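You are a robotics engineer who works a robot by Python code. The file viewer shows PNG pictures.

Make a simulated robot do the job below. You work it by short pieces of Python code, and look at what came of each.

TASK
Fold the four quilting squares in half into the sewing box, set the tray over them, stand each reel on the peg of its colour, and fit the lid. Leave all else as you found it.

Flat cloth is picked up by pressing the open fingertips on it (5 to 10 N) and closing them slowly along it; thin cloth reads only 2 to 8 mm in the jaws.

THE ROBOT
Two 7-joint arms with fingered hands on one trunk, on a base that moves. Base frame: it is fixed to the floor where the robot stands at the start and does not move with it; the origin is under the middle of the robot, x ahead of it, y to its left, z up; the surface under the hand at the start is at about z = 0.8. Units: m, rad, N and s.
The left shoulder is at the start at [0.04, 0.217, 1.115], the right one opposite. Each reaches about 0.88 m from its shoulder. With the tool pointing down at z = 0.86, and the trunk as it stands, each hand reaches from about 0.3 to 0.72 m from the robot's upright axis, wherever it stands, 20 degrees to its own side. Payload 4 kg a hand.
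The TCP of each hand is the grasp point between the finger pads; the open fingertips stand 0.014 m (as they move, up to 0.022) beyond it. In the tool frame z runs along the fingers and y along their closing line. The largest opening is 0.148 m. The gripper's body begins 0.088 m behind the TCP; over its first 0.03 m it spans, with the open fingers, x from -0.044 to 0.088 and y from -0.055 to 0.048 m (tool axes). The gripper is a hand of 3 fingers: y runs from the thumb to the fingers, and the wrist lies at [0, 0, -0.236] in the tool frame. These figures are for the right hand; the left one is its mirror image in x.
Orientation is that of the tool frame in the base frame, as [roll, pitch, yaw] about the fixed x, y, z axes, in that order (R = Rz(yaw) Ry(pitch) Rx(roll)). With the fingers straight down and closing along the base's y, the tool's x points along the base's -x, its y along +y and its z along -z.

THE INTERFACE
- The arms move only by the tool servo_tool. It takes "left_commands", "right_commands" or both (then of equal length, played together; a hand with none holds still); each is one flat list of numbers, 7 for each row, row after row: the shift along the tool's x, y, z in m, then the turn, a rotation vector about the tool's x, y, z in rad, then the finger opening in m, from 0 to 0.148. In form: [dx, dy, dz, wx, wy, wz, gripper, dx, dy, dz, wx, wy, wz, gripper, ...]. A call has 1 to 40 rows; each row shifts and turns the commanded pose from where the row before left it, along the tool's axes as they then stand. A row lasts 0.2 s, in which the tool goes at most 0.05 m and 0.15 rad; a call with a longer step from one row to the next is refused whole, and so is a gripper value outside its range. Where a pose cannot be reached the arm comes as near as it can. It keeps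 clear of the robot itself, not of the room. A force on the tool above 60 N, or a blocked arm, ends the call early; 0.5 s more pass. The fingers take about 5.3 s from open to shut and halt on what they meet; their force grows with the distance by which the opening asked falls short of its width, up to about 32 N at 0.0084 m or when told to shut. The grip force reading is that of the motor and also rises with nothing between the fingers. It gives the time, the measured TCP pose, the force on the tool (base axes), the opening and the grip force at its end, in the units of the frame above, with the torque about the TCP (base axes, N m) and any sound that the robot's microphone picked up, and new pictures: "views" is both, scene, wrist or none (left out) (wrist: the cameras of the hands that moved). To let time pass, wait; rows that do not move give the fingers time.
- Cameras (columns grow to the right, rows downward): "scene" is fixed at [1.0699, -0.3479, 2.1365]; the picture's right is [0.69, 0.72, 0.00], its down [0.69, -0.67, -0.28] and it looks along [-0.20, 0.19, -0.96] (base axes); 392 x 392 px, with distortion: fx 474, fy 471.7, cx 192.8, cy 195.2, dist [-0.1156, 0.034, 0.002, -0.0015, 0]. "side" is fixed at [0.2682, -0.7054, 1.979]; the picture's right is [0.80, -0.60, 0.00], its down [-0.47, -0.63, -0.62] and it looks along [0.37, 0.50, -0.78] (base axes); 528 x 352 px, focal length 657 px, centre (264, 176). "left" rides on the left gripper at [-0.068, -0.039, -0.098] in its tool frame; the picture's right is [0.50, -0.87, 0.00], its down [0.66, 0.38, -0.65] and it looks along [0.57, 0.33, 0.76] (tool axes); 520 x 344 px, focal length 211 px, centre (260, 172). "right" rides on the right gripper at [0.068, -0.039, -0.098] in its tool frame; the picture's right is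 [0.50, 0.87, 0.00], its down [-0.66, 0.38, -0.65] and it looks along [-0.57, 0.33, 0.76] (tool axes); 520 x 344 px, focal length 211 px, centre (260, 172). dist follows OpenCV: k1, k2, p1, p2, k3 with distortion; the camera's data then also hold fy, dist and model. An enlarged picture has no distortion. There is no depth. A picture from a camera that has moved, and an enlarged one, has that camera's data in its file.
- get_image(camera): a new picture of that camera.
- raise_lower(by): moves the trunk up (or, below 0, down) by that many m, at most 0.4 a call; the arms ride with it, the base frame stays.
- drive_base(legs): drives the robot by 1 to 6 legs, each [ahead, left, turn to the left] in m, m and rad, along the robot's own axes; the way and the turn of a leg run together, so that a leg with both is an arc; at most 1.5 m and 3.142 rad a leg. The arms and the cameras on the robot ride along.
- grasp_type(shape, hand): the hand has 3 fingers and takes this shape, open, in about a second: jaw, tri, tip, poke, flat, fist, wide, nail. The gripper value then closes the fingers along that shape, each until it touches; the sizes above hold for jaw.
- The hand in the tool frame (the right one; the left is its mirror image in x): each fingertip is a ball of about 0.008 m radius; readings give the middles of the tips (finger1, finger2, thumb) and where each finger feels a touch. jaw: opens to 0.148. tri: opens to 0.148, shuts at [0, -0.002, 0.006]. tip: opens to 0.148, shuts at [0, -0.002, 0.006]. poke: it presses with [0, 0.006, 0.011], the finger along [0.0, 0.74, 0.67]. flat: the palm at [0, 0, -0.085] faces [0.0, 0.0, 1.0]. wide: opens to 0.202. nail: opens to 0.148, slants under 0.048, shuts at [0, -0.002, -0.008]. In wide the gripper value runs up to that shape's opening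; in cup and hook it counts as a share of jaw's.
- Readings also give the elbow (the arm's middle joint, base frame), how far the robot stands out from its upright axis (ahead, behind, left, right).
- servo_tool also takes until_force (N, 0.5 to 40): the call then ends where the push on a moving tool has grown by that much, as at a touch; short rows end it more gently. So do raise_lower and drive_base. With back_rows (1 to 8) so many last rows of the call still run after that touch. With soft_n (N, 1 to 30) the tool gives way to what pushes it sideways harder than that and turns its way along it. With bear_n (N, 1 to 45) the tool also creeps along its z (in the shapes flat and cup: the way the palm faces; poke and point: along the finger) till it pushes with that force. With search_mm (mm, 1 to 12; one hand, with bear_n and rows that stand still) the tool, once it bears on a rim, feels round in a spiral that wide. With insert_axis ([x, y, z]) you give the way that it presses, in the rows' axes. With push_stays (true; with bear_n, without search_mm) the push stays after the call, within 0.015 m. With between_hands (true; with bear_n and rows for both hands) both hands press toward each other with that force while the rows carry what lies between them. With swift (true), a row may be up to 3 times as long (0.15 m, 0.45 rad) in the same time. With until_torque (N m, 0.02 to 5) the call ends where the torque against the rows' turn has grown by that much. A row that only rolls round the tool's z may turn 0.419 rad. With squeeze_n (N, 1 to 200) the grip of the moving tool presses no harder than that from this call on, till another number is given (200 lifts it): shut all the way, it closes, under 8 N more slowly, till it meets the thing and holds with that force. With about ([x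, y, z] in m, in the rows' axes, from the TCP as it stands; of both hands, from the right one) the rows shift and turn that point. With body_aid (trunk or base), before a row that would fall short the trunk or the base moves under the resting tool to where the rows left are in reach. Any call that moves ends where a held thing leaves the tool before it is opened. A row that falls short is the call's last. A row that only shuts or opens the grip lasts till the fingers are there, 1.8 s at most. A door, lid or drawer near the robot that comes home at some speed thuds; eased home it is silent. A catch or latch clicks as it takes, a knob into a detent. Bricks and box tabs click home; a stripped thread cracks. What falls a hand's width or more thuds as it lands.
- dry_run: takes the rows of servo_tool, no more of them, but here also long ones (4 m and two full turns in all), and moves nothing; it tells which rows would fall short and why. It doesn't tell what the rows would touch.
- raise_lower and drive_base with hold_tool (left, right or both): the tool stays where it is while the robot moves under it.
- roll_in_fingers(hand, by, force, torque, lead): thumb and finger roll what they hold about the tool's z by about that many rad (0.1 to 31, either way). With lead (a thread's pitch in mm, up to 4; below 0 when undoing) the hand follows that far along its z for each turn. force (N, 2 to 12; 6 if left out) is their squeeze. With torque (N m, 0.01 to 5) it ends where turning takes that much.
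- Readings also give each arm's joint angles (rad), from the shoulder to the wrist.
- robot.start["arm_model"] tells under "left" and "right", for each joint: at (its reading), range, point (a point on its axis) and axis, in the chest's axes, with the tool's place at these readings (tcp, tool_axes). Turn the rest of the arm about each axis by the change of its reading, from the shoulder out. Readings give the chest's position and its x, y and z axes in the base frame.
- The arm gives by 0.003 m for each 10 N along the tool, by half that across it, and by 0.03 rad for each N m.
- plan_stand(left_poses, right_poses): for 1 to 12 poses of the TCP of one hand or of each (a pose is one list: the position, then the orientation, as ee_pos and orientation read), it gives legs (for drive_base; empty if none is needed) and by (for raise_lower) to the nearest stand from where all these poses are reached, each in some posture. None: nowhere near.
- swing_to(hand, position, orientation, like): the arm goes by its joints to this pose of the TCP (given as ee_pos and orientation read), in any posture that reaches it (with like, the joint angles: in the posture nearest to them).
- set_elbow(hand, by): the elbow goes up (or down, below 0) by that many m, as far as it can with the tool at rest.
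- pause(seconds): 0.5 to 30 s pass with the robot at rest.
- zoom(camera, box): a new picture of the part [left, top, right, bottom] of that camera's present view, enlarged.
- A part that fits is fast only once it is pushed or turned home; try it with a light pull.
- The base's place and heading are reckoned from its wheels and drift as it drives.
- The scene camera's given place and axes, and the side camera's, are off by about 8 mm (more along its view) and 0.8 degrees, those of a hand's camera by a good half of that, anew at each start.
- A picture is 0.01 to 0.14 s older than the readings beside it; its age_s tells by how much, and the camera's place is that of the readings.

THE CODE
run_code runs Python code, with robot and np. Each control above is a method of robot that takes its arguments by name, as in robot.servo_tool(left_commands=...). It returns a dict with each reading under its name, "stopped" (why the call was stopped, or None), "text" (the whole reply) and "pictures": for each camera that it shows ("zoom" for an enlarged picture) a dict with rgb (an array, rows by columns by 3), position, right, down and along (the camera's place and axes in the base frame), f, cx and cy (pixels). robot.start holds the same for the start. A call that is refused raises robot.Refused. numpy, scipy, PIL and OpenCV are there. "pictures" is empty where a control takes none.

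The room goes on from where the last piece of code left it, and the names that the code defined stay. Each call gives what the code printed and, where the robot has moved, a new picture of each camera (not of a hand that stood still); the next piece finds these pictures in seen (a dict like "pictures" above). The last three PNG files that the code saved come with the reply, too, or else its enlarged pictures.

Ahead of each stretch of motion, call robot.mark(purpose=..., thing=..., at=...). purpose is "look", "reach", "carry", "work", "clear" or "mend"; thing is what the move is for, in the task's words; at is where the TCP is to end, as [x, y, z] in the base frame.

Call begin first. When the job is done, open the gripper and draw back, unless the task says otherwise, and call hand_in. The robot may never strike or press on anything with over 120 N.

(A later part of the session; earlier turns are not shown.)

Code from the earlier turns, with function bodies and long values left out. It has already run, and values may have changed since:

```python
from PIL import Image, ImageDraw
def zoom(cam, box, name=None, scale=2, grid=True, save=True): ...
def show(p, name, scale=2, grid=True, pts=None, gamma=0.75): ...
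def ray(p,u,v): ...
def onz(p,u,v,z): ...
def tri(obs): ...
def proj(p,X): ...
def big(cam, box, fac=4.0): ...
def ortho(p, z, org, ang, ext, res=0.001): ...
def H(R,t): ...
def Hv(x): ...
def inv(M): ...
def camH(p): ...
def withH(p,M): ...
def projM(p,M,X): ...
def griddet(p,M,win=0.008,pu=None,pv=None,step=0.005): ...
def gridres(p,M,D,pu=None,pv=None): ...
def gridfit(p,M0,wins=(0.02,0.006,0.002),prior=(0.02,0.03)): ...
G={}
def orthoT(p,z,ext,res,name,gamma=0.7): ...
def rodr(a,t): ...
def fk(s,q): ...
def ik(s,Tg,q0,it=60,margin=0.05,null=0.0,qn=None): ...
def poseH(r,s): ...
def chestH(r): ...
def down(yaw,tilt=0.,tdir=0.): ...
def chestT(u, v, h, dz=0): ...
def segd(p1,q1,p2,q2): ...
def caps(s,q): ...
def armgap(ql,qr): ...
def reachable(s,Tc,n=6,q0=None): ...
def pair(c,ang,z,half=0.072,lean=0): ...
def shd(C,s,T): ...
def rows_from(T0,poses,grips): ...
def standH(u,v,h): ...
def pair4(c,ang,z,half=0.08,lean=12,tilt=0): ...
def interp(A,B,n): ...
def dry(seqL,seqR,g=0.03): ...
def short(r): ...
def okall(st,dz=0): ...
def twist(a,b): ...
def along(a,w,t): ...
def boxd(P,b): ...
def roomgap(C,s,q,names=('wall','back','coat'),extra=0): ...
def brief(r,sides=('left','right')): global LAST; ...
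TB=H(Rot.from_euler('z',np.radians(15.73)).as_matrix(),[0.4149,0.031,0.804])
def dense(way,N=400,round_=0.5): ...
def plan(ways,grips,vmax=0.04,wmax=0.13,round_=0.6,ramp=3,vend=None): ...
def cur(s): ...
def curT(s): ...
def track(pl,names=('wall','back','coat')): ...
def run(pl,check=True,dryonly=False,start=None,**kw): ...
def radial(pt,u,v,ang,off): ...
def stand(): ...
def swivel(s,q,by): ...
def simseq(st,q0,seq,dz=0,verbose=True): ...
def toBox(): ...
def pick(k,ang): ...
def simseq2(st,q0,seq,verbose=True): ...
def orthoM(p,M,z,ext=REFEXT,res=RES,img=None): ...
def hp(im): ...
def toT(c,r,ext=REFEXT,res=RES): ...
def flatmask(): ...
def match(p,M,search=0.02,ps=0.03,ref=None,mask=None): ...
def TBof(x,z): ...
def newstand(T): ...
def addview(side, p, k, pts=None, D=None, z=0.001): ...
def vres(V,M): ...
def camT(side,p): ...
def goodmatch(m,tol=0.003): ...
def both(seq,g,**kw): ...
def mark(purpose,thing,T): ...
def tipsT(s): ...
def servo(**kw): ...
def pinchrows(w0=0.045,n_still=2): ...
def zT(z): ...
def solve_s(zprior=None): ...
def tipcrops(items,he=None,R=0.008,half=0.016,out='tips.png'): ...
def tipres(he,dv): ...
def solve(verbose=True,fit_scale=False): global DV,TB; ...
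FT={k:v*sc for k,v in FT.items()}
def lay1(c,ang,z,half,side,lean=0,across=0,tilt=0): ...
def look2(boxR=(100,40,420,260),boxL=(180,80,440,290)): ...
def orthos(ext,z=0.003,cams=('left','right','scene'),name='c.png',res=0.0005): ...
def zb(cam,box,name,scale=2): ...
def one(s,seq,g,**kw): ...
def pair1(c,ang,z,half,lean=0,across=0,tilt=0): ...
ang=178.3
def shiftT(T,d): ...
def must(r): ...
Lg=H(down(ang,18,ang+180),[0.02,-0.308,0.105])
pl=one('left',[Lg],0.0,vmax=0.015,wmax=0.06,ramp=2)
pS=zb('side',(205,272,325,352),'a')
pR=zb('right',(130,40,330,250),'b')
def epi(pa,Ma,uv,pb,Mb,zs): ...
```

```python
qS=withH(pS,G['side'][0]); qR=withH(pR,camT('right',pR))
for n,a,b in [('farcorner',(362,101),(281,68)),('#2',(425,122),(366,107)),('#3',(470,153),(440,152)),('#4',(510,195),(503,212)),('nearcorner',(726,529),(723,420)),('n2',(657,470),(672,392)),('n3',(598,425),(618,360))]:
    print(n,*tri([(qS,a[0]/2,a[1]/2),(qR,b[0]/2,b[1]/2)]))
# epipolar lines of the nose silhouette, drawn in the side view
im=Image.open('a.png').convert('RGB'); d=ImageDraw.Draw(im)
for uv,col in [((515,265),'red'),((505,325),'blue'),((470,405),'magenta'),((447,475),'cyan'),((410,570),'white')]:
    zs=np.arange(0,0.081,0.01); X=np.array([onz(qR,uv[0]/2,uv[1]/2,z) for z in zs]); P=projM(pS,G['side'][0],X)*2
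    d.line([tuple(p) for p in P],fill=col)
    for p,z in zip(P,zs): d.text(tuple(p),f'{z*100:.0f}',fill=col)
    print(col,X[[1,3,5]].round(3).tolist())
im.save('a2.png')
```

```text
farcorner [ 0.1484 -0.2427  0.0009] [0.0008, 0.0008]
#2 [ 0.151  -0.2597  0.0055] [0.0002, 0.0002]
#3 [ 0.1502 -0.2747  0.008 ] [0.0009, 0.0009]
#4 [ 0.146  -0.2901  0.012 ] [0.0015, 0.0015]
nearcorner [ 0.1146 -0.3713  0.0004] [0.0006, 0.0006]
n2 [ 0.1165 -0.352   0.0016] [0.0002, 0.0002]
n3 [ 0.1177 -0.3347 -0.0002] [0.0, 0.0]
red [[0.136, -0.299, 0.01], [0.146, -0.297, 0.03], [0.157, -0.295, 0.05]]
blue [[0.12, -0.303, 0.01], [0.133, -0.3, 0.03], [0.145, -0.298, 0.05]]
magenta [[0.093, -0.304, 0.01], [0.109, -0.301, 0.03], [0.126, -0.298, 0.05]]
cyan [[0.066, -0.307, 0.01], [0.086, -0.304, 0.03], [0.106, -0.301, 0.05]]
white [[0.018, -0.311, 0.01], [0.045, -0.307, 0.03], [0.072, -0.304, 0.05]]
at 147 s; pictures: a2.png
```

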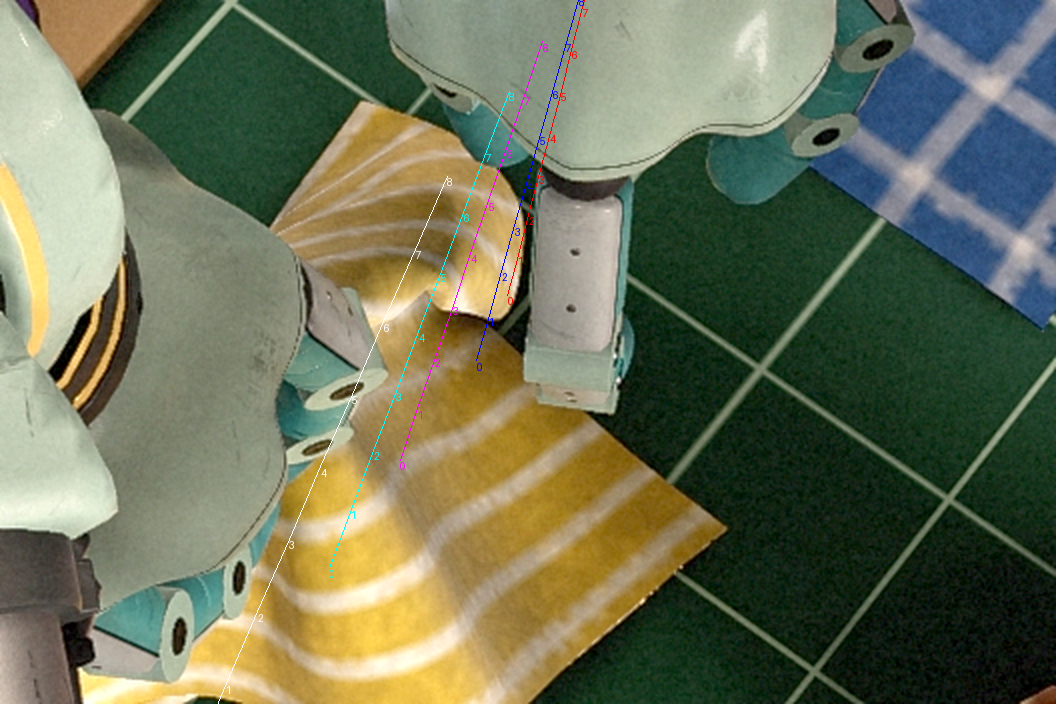

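```python
Lg=H(down(ang,-15,ang+180),[0.025,-0.315,0.235]); Rg=H(down(ang,40,ang),[0.17,-0.322,0.10])
mark('mend','yellow quilting square',Rg)
pl=plan({'left':[cur('left'),TB@Lg],'right':[cur('right'),TB@Rg]},{'left':0.0,'right':0.07},vmax=0.018,wmax=0.08,ramp=2)
print(track(pl,('coat','box')))
must(run(pl))
pS=zb('side',(150,240,330,352),'a'); pR=zb('right',(100,40,400,330),'b'); pL=zb('left',(120,0,440,230),'c')
```

```text
{'left': (array([ 1.87,  0.35, -1.62,  1.25, -2.45,  2.45, -0.11]), array([-0.112, -0.509,  0.417]), {'coat': 0.589, 'box': 0.397}), 'right': (array([ 1.3 ,  0.39, -1.21,  1.42, -1.88,  1.41,  0.55]), array([ 0.529, -0.507,  0.232]), {'coat': 0.161, 'box': 0.053})}
10 rows
t 150.5 stopped: None | robot [0.8635, -0.7732, 1.857]
  left pos [ 0.5341 -0.2738  1.0337] F [0.3, 1.3, -0.7] T [-0.21, 0.08, 0.05] w 0.0 gf 31.4 q [1.897, 0.356, -1.66, 1.279, -2.384, 2.414, -0.061] elb [0.455, -0.502, 1.225]
  right pos [ 0.6741 -0.2392  0.8993] F [-1.4, -1.4, 1.1] T [0.18, -0.29, -0.08] w 0.0695 gf 0.0 q [1.306, 0.394, -1.215, 1.447, -1.876, 1.403, 0.576] elb [1.075, -0.317, 1.033]
  >> left joints allow a turn about the tool's z of: [3.142, -3.316]
  >> right joints allow a turn about the tool's z of: [2.967, -3.491]
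at 152 s; pictures: scene, right, left, side, a.png, b.png, c.png
```

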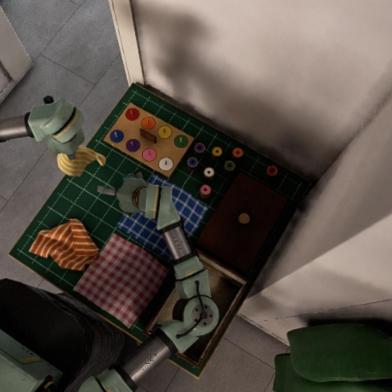

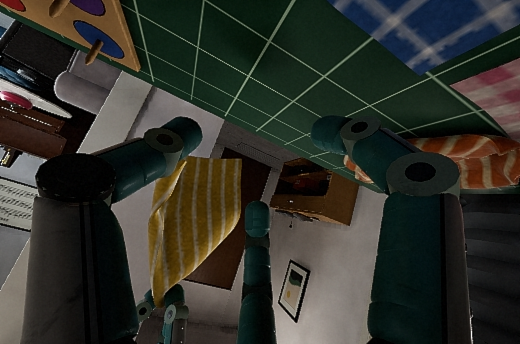

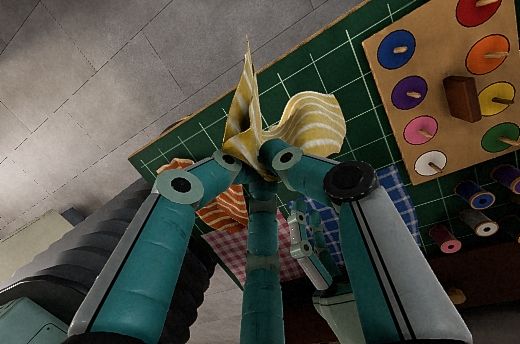

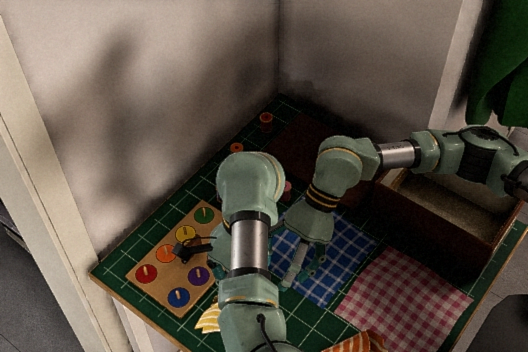

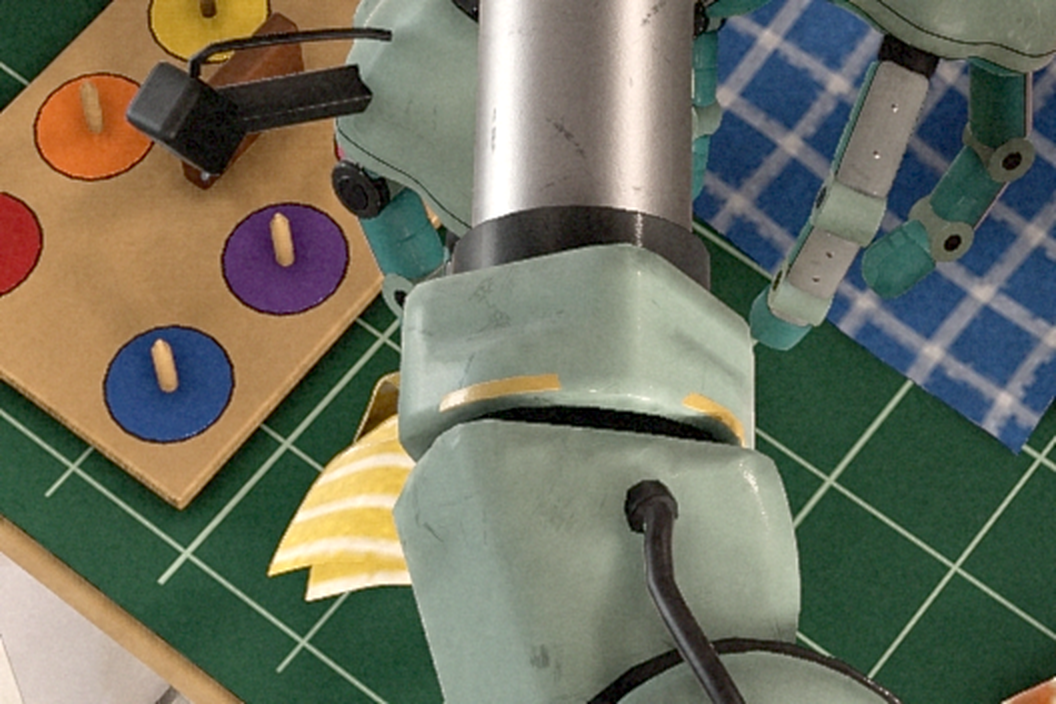

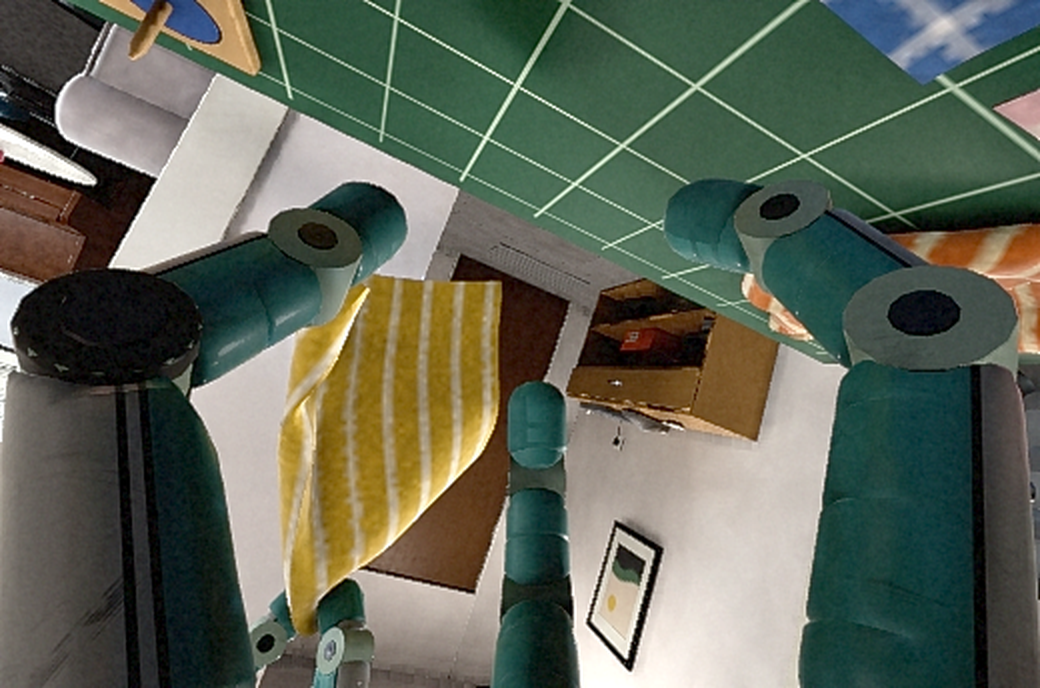

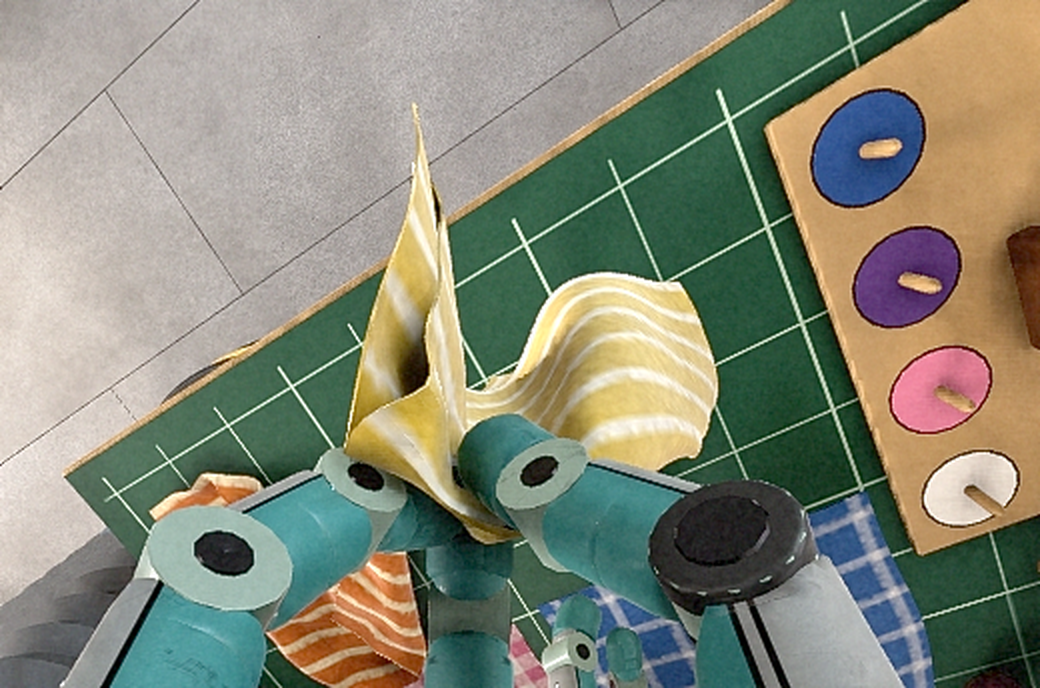

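```python
pC=zb('scene',(45,130,115,200),'a'); pR=zb('right',(130,130,260,250),'b'); pL=zb('left',(230,70,370,170),'c')
```

```text
at 155 s; pictures: a.png, b.png, c.png
```

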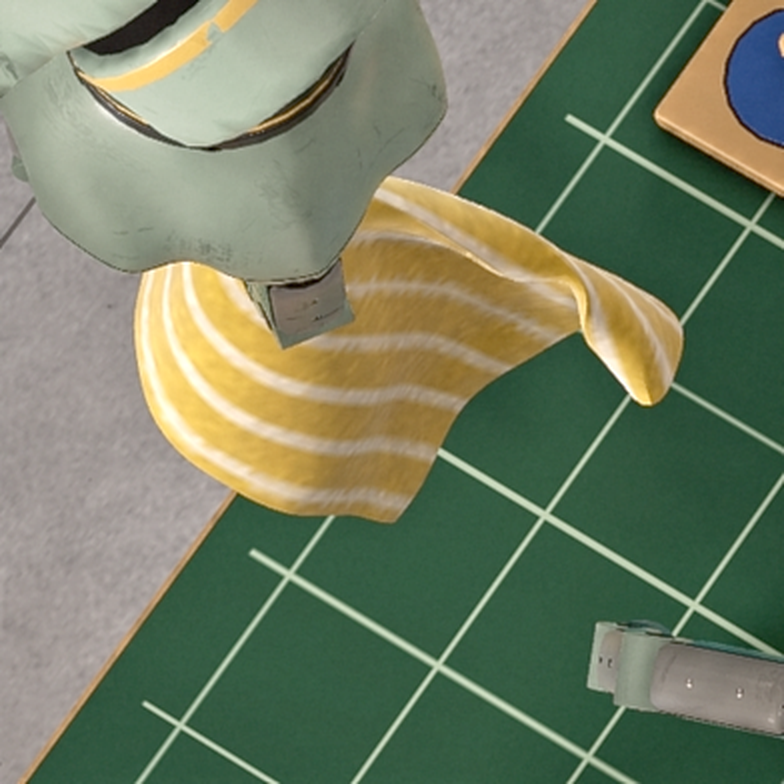

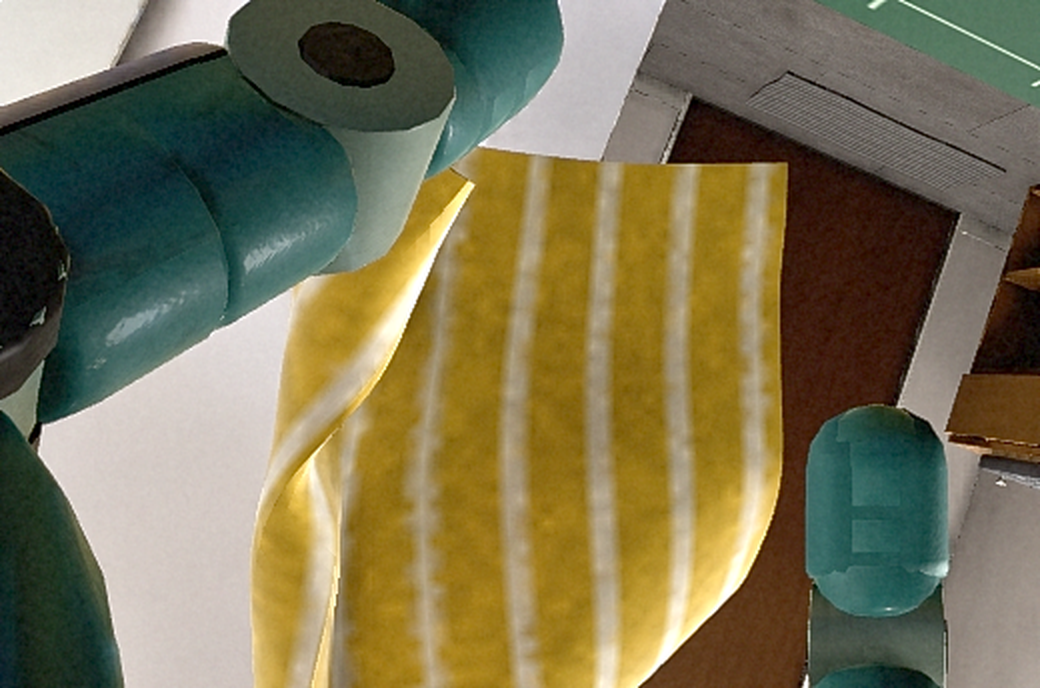

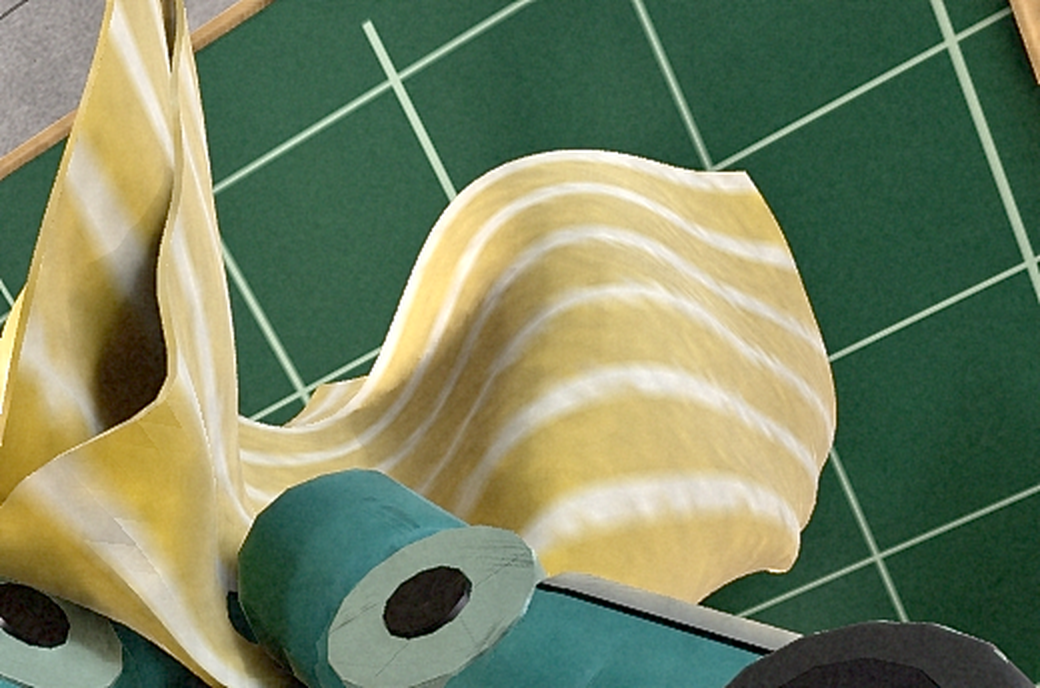

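```python
qC=withH(pC,G['scene'][0]); qR=withH(pR,camT('right',pR)); qL=withH(pL,camT('left',pL))
print('nose',*tri([(qC,645/2,403/2),(qR,473/2,184/2),(qL,785/2,570/2)]))
print('nose2',*tri([(qC,645/2,403/2),(qR,473/2,184/2)]))
print('nearcorner',*tri([(qC,395/2,522/2),(qR,787/2,163/2)]))
for n,a,b in [('n2',(432,455),(685,165)),('n3',(461,403),(612,162)),('n4',(503,370),(541,156)),('n5',(549,341),(478,148))]:
    print(n,*tri([(qC,a[0]/2,a[1]/2),(qR,b[0]/2,b[1]/2)]))
im=Image.open('a.png').convert('RGB'); d=ImageDraw.Draw(im); im2=Image.open('c.png').convert('RGB'); d2=ImageDraw.Draw(im2)
for uv,col in [((473,184),'red'),((405,325),'blue'),((345,415),'magenta'),((262,510),'cyan'),((253,640),'white')]:
    o,dd=ray(qR,uv[0]/2,uv[1]/2); us=np.arange(0.02,0.141,0.02); X=np.array([o+dd*(u-o[0])/dd[0] for u in us])
    for dr,q in ((d,qC),(d2,qL)):
        P=np.array([proj(q,x) for x in X])*2; dr.line([tuple(p) for p in P],fill=col)
        for p,u in zip(P,us): dr.text(tuple(p),f'{u*100:.0f}',fill=col)
    print(col,X[1:5].round(3).tolist())
im.save('a2.png'); im2.save('c2.png')
```

```text
nose [ 0.0941 -0.2799  0.1004] [0.0044, 0.0026, 0.0059]
nose2 [ 0.0899 -0.282   0.0978] [0.0004, 0.0004]
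nearcorner [ 0.0397 -0.3369  0.062 ] [0.0003, 0.0003]
n2 [ 0.0406 -0.3175  0.0711] [0.0008, 0.0008]
n3 [ 0.041  -0.3032  0.0766] [0.0002, 0.0002]
n4 [ 0.0472 -0.2905  0.082 ] [0.0006, 0.0006]
n5 [ 0.0546 -0.2791  0.0865] [0.0, 0.0]
red [[0.04, -0.28, 0.091], [0.06, -0.281, 0.094], [0.08, -0.281, 0.097], [0.1, -0.282, 0.099]]
blue [[0.04, -0.279, 0.12], [0.06, -0.28, 0.121], [0.08, -0.28, 0.121], [0.1, -0.281, 0.121]]
magenta [[0.04, -0.276, 0.139], [0.06, -0.277, 0.138], [0.08, -0.278, 0.137], [0.1, -0.278, 0.136]]
cyan [[0.04, -0.27, 0.159], [0.06, -0.271, 0.156], [0.08, -0.272, 0.154], [0.1, -0.274, 0.151]]
white [[0.04, -0.277, 0.18], [0.06, -0.278, 0.176], [0.08, -0.278, 0.171], [0.1, -0.279, 0.167]]
at 155 s; pictures: a2.png, c2.png
```

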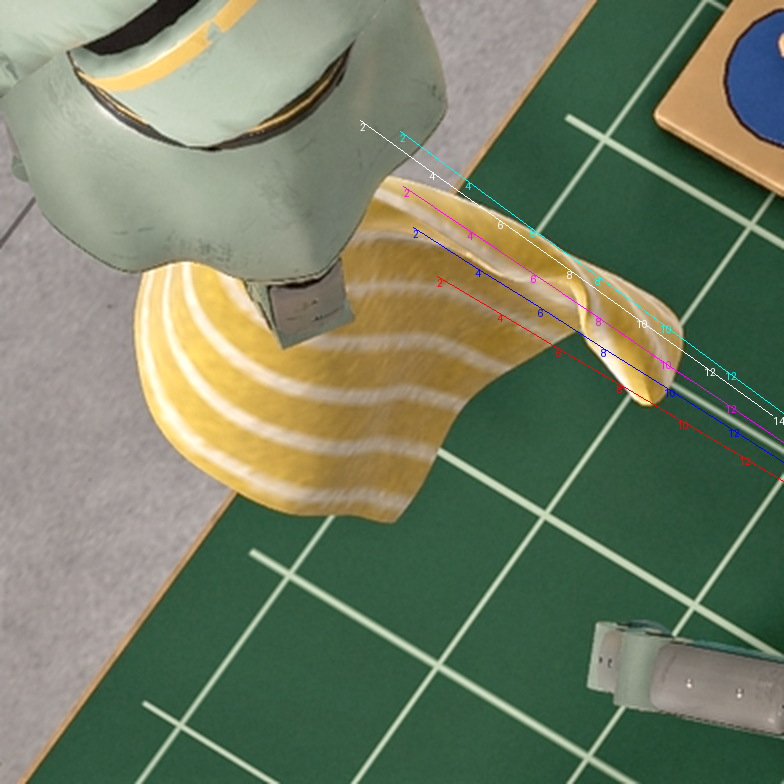

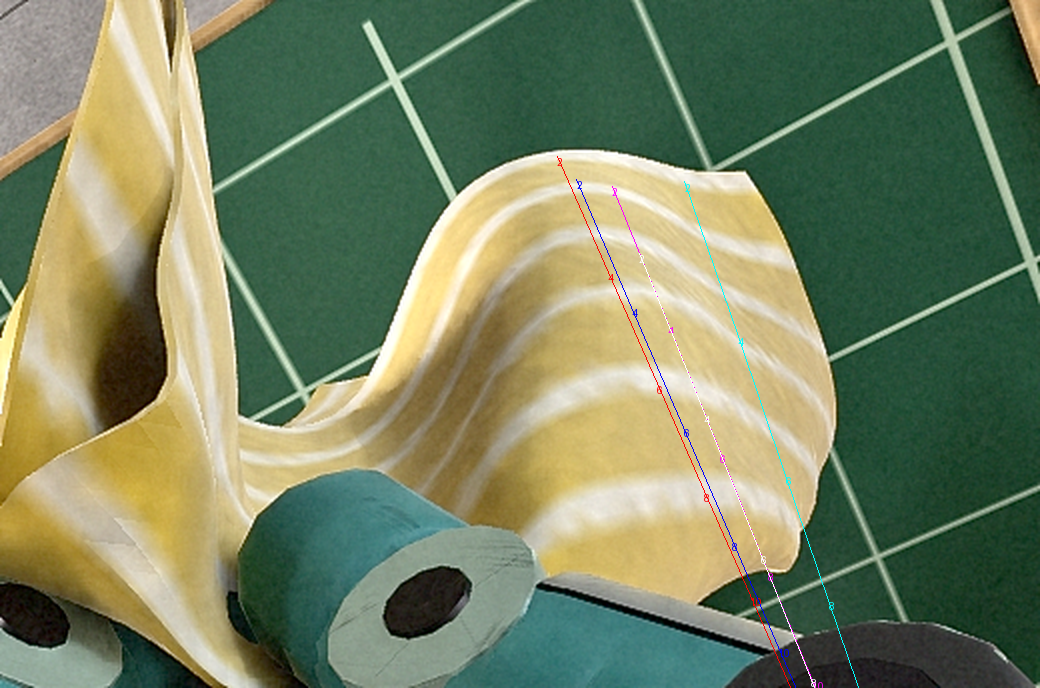

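```python
def frame(z,x):
    z=np.array(z,float); z/=np.linalg.norm(z); x=np.array(x,float); x-=z*(x@z); x/=np.linalg.norm(x); return np.stack([x,np.cross(z,x),z],1)
Rg_=frame((-0.56,0.72,-0.42),(0.55,-0.05,-0.83)); P=np.array([0.075,-0.280,0.119])
Gp=H(Rg_,P+0.012*Rg_[:,2]+0.008*Rg_[:,1]); pre=Gp@H(np.eye(3),[0,0,-0.05])
pl=one('right',[pre],0.05,vmax=0.03,wmax=0.1,ramp=2)
print(track(pl,('coat','box')))
mark('mend','yellow quilting square',Gp)
must(run(pl))
pR=zb('right',(130,80,390,300),'b'); pC=zb('scene',(45,130,135,220),'a')
```

```text
{'right': (array([ 1.55,  0.35, -1.74,  1.86, -2.84,  0.94,  2.2 ]), array([ 0.517, -0.493,  0.303]), {'coat': 0.151, 'box': -0.001})}
10 rows
t 160.1 stopped: None | robot [0.8635, -0.7732, 1.857]
  right pos [ 0.5967 -0.2528  0.9325] F [-1.3, -0.4, 0.4] T [-0.05, -0.21, -0.05] w 0.0494 gf 0.1 q [1.864, 0.141, -2.224, 1.951, 0.4, -1.045, 0.387] elb [0.987, -0.326, 1.202]
  >> right joints allow a turn about the tool's z of: [4.363, -3.84]
at 161 s; pictures: scene, right, side, b.png, a.png
```

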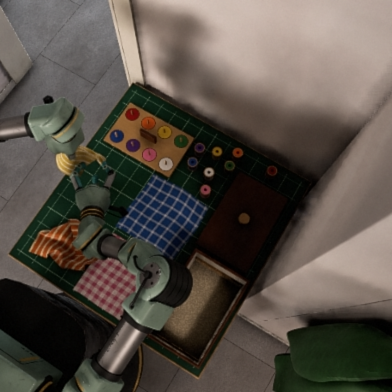

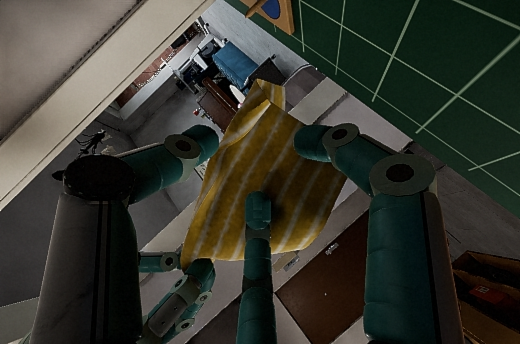

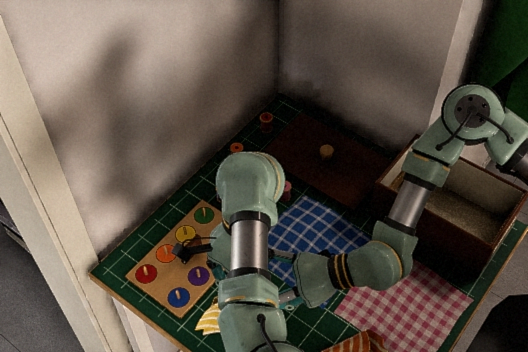

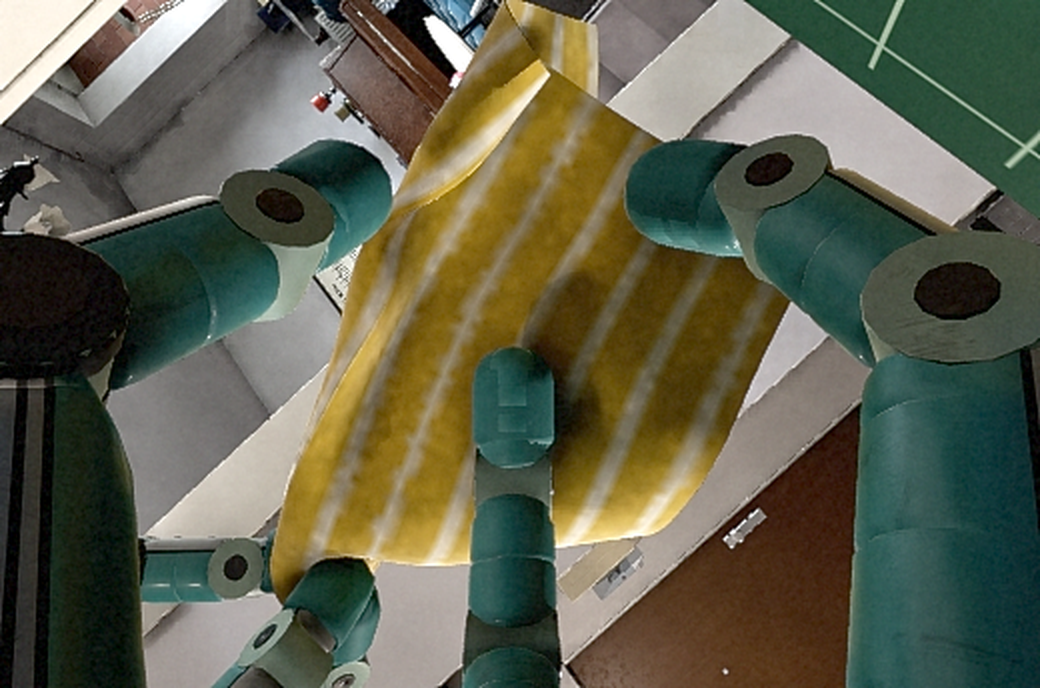

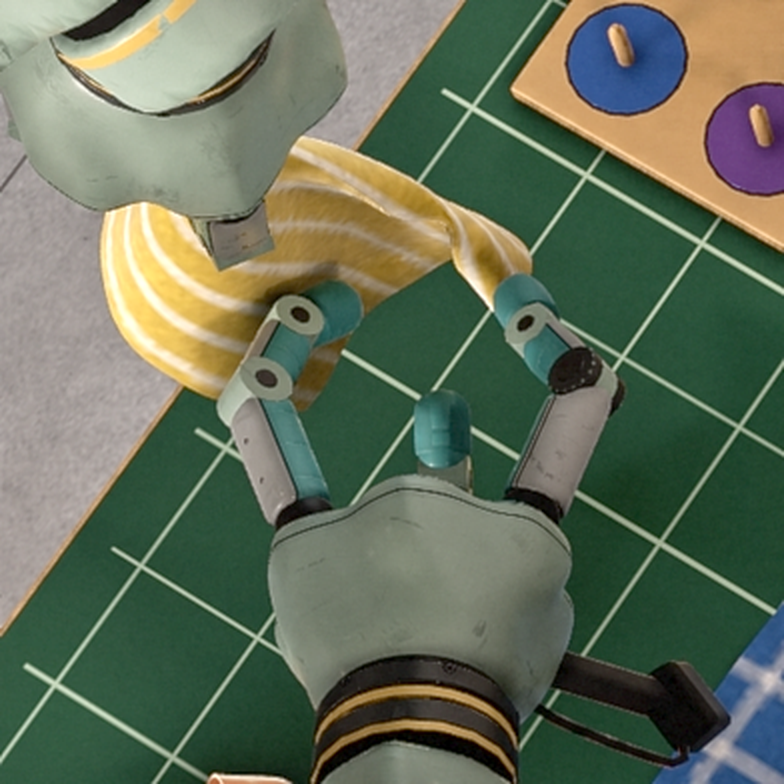

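```python
qC=withH(pC,G['scene'][0]); qR=withH(pR,camT('right',pR))
print('kink',*tri([(qC,447/2,205/2),(qR,392/2,222/2)]))
print('nose',*tri([(qC,503/2,315/2),(qR,548/2,75/2)]))
print('valley n6',*tri([(qC,452/2,258/2),(qR,535/2,95/2)]))
print('n5',*tri([(qC,430/2,268/2),(qR,590/2,97/2)]))
print(tipsT('right')); print(curT('right'))
p=zb('side',(348,110,528,290),'c')
im=Image.open('c.png').convert('RGB'); d=ImageDraw.Draw(im)
for k in ('box1','box2','box3','box4','bin1','bin2','bin3','bin4'):
    u,v=projM(p,G['side'][0],FT[k])[0]*2; d.ellipse([u-3,v-3,u+3,v+3],outline='cyan')
im.save('c.png')
```

```text
kink [ 0.0699 -0.2712  0.1449] [0.0003, 0.0003]
nose [ 0.09   -0.2833  0.0988] [0.0003, 0.0003]
valley n6 [ 0.0657 -0.2732  0.0989] [0.0025, 0.0025]
n5 [ 0.0569 -0.2782  0.0879] [0.0019, 0.0019]
[[ 0.0932 -0.3216  0.1008]
 [ 0.062  -0.3189  0.1473]
 [ 0.1081 -0.2868  0.1424]]
[[ 0.554  -0.6174 -0.5585  0.0912]
 [-0.0487 -0.6937  0.7186 -0.3135]
 [-0.8311 -0.3709 -0.4144  0.1325]
 [ 0.      0.      0.      1.    ]]
at 163 s; pictures: c.png
```

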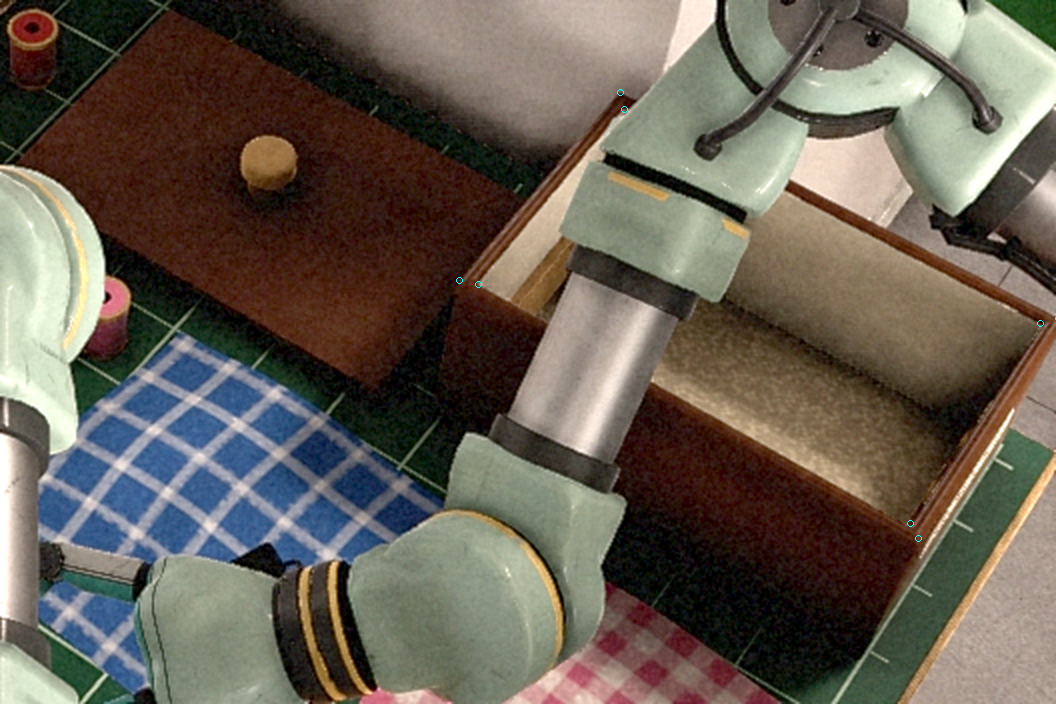

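```python
Gp=H(Rg_,[0.069,-0.2675,0.12])
pl=one('right',[Gp],0.045,vmax=0.012,ramp=2); must(run(pl))
pR=zb('right',(130,60,390,280),'b'); pC=zb('scene',(50,130,130,210),'a'); pL=zb('left',(230,70,390,200),'c')
```

```text
6 rows
t 166.2 stopped: None | robot [0.8635, -0.7732, 1.857]
  right pos [ 0.5623 -0.214   0.9201] F [-1.1, -0.5, 0.7] T [-0.08, -0.23, -0.05] w 0.0454 gf 0.0 q [1.815, 0.075, -2.227, 1.721, 0.363, -0.876, 0.323] elb [0.963, -0.328, 1.185]
  >> right joints allow a turn about the tool's z of: [4.538, -3.84]
at 167 s; pictures: scene, right, side, b.png, a.png, c.png
```

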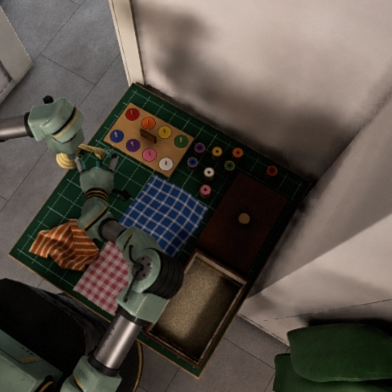

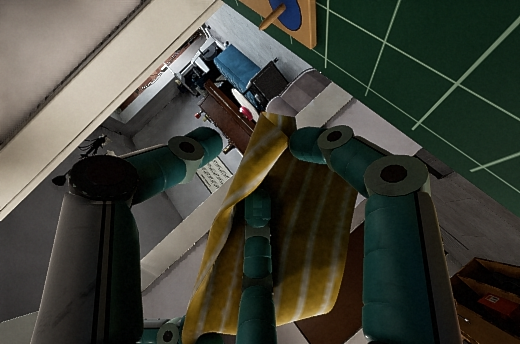

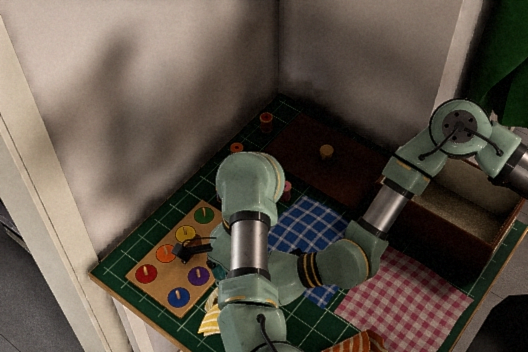

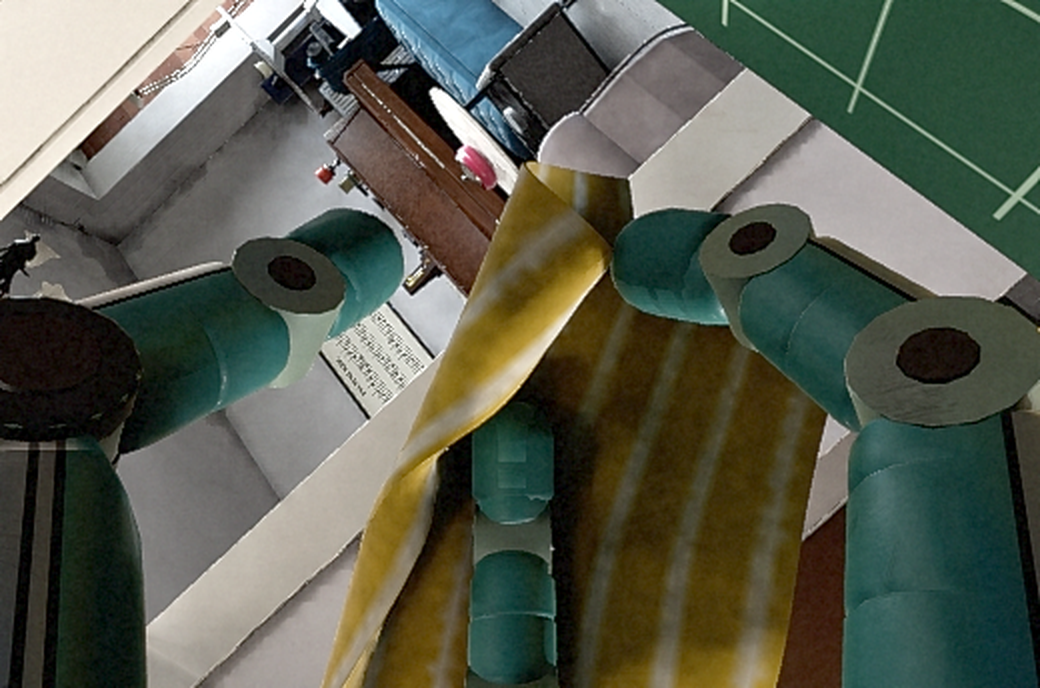

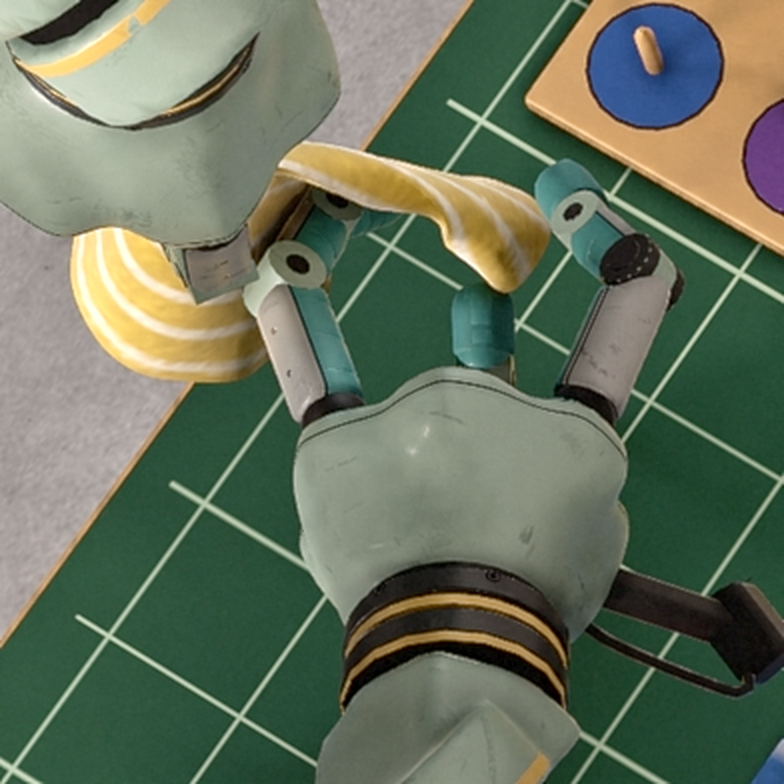

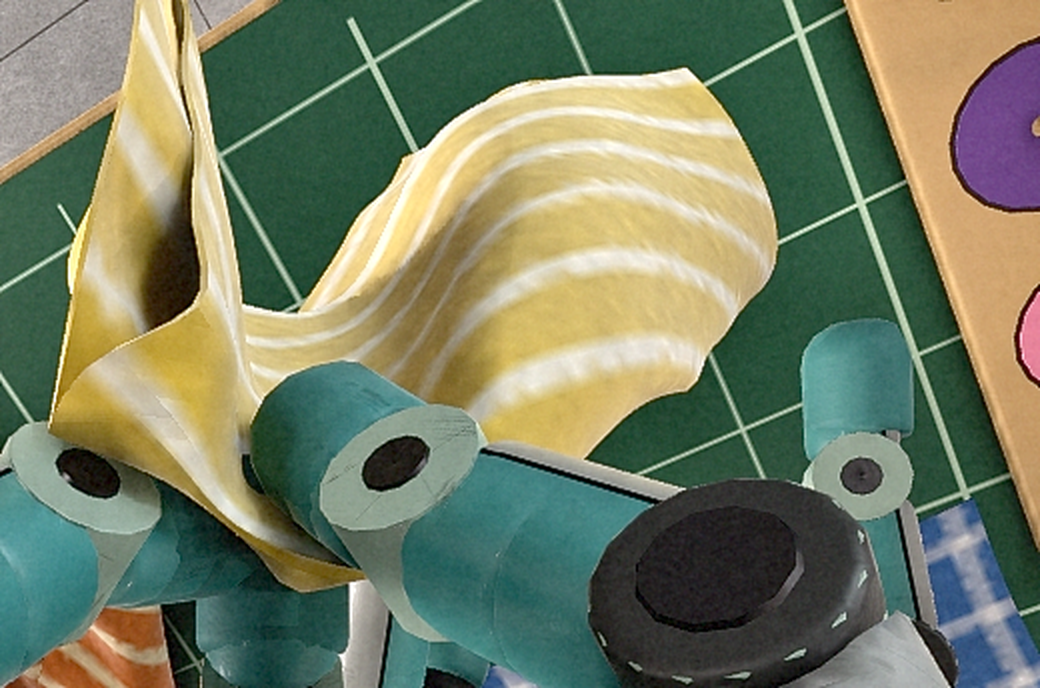

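```python
rows=[]
for w in (0.04,0.034,0.028,0.022,0.016): rows+=[0,-0.0008,0.0016,0,0,0,w]
rows+=[0,0,0,0,0,0,0.0]*2
r=servo(right_commands=rows); print(r['right_fingertips'])
pR=zb('right',(130,60,390,280),'b'); pC=zb('scene',(50,130,130,210),'a'); pL=zb('left',(230,70,390,200),'c')
```

```text
t 171.9 stopped: None | robot [0.8635, -0.7732, 1.857]
  right pos [ 0.5585 -0.2063  0.9187] F [-1.1, -0.9, 0.8] T [-0.05, -0.24, -0.09] w 0.0175 gf 32.3 q [1.808, 0.07, -2.229, 1.682, 0.354, -0.841, 0.311] elb [0.96, -0.328, 1.183]
  >> right joints allow a turn about the tool's z of: [4.538, -3.84]
[[0.0071, 0.0039, 0.001], [-0.0051, 0.0041, 0.0009], [0.0001, -0.0109, 0.0027]]
at 173 s; pictures: scene, right, side, b.png, a.png, c.png
```

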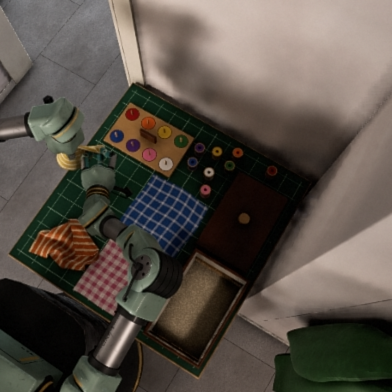

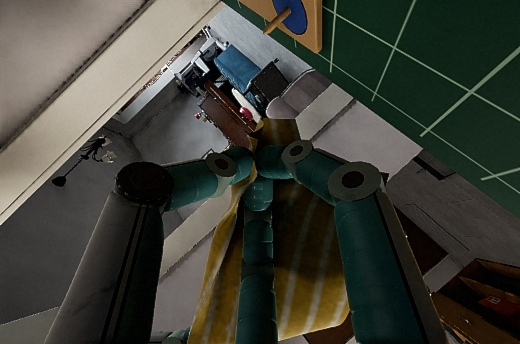

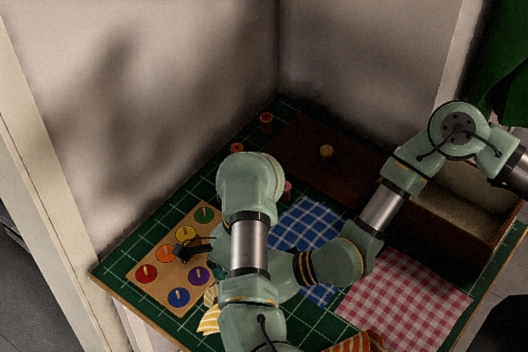

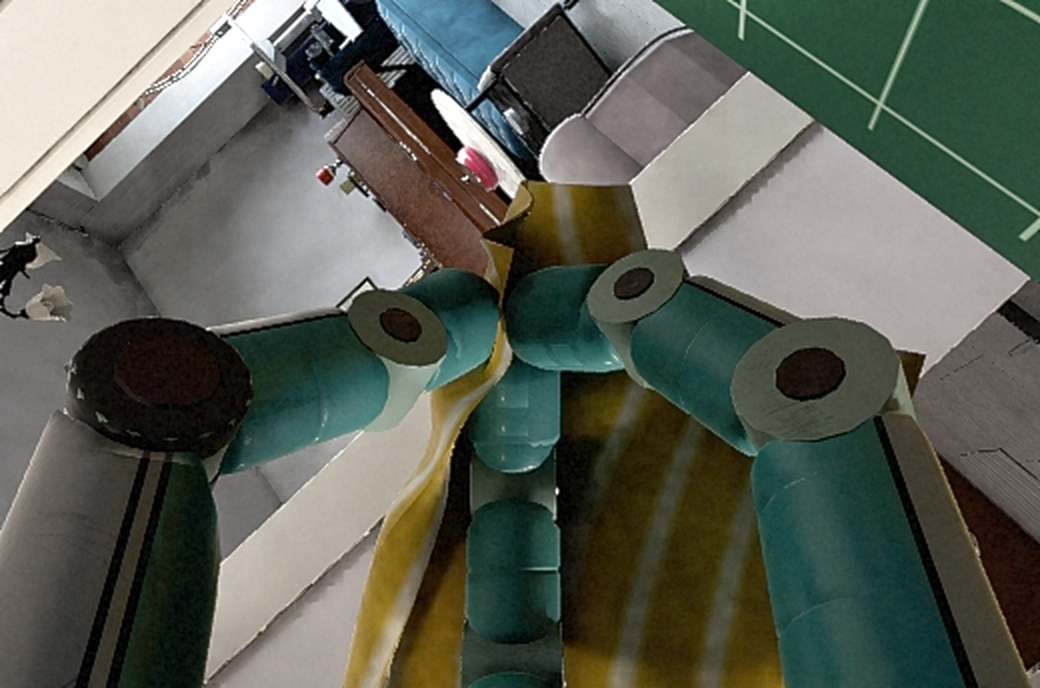

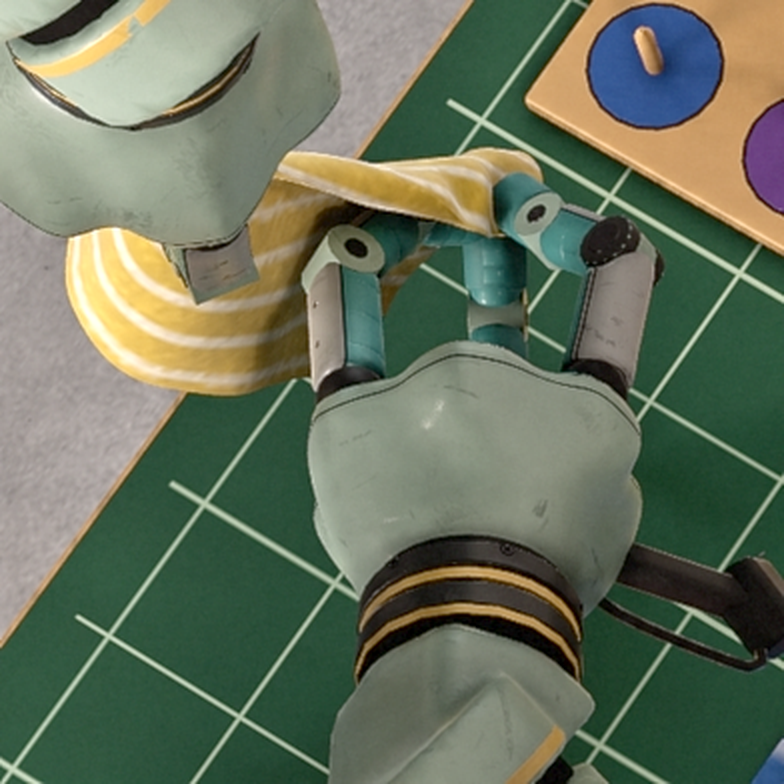

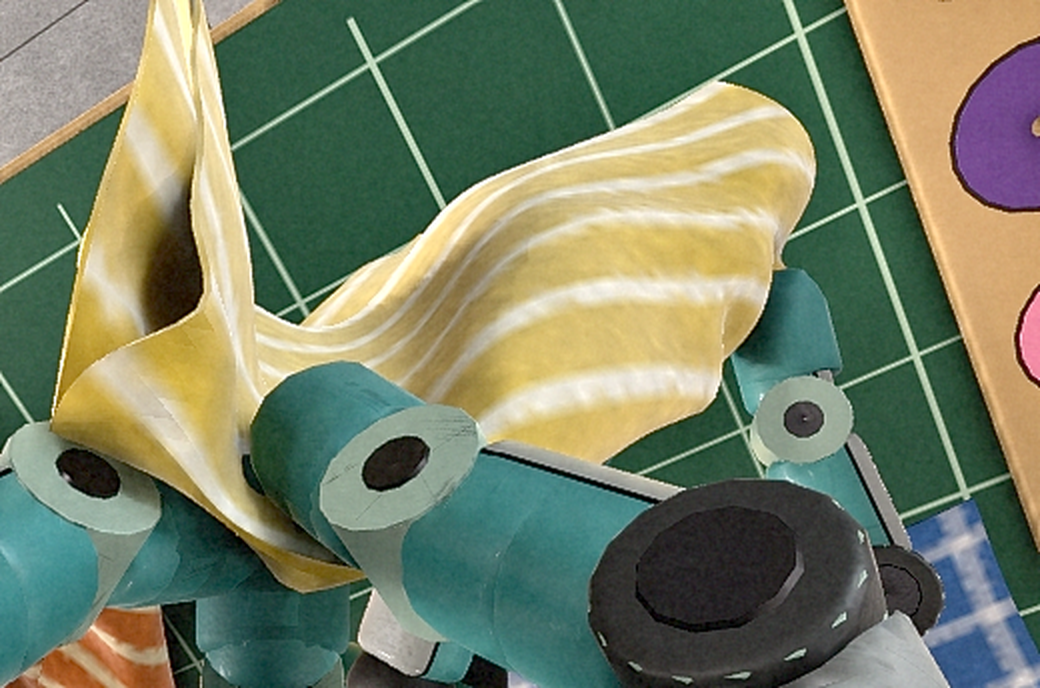

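```python
import inspect
print(curT('left'),curT('right'),stand())
a=zb('scene',[0,0,392,392],'a.png'); b=zb('side',[0,0,528,352],'b.png')
```

```text
[[ 0.9647 -0.0265 -0.2619  0.0247]
 [-0.0257 -0.9996  0.0065 -0.3158]
 [-0.262   0.0004 -0.9651  0.2335]
 [ 0.      0.      0.      1.    ]] [[ 0.5535 -0.6221 -0.5538  0.0676]
 [-0.0542 -0.6904  0.7214 -0.2582]
 [-0.8311 -0.3693 -0.4159  0.1186]
 [ 0.      0.      0.      1.    ]] (np.float64(0.20180448067869333), np.float64(-0.88851154592012), np.float64(90.16067918395345))
at 176 s; pictures: a.png.png, b.png.png
```

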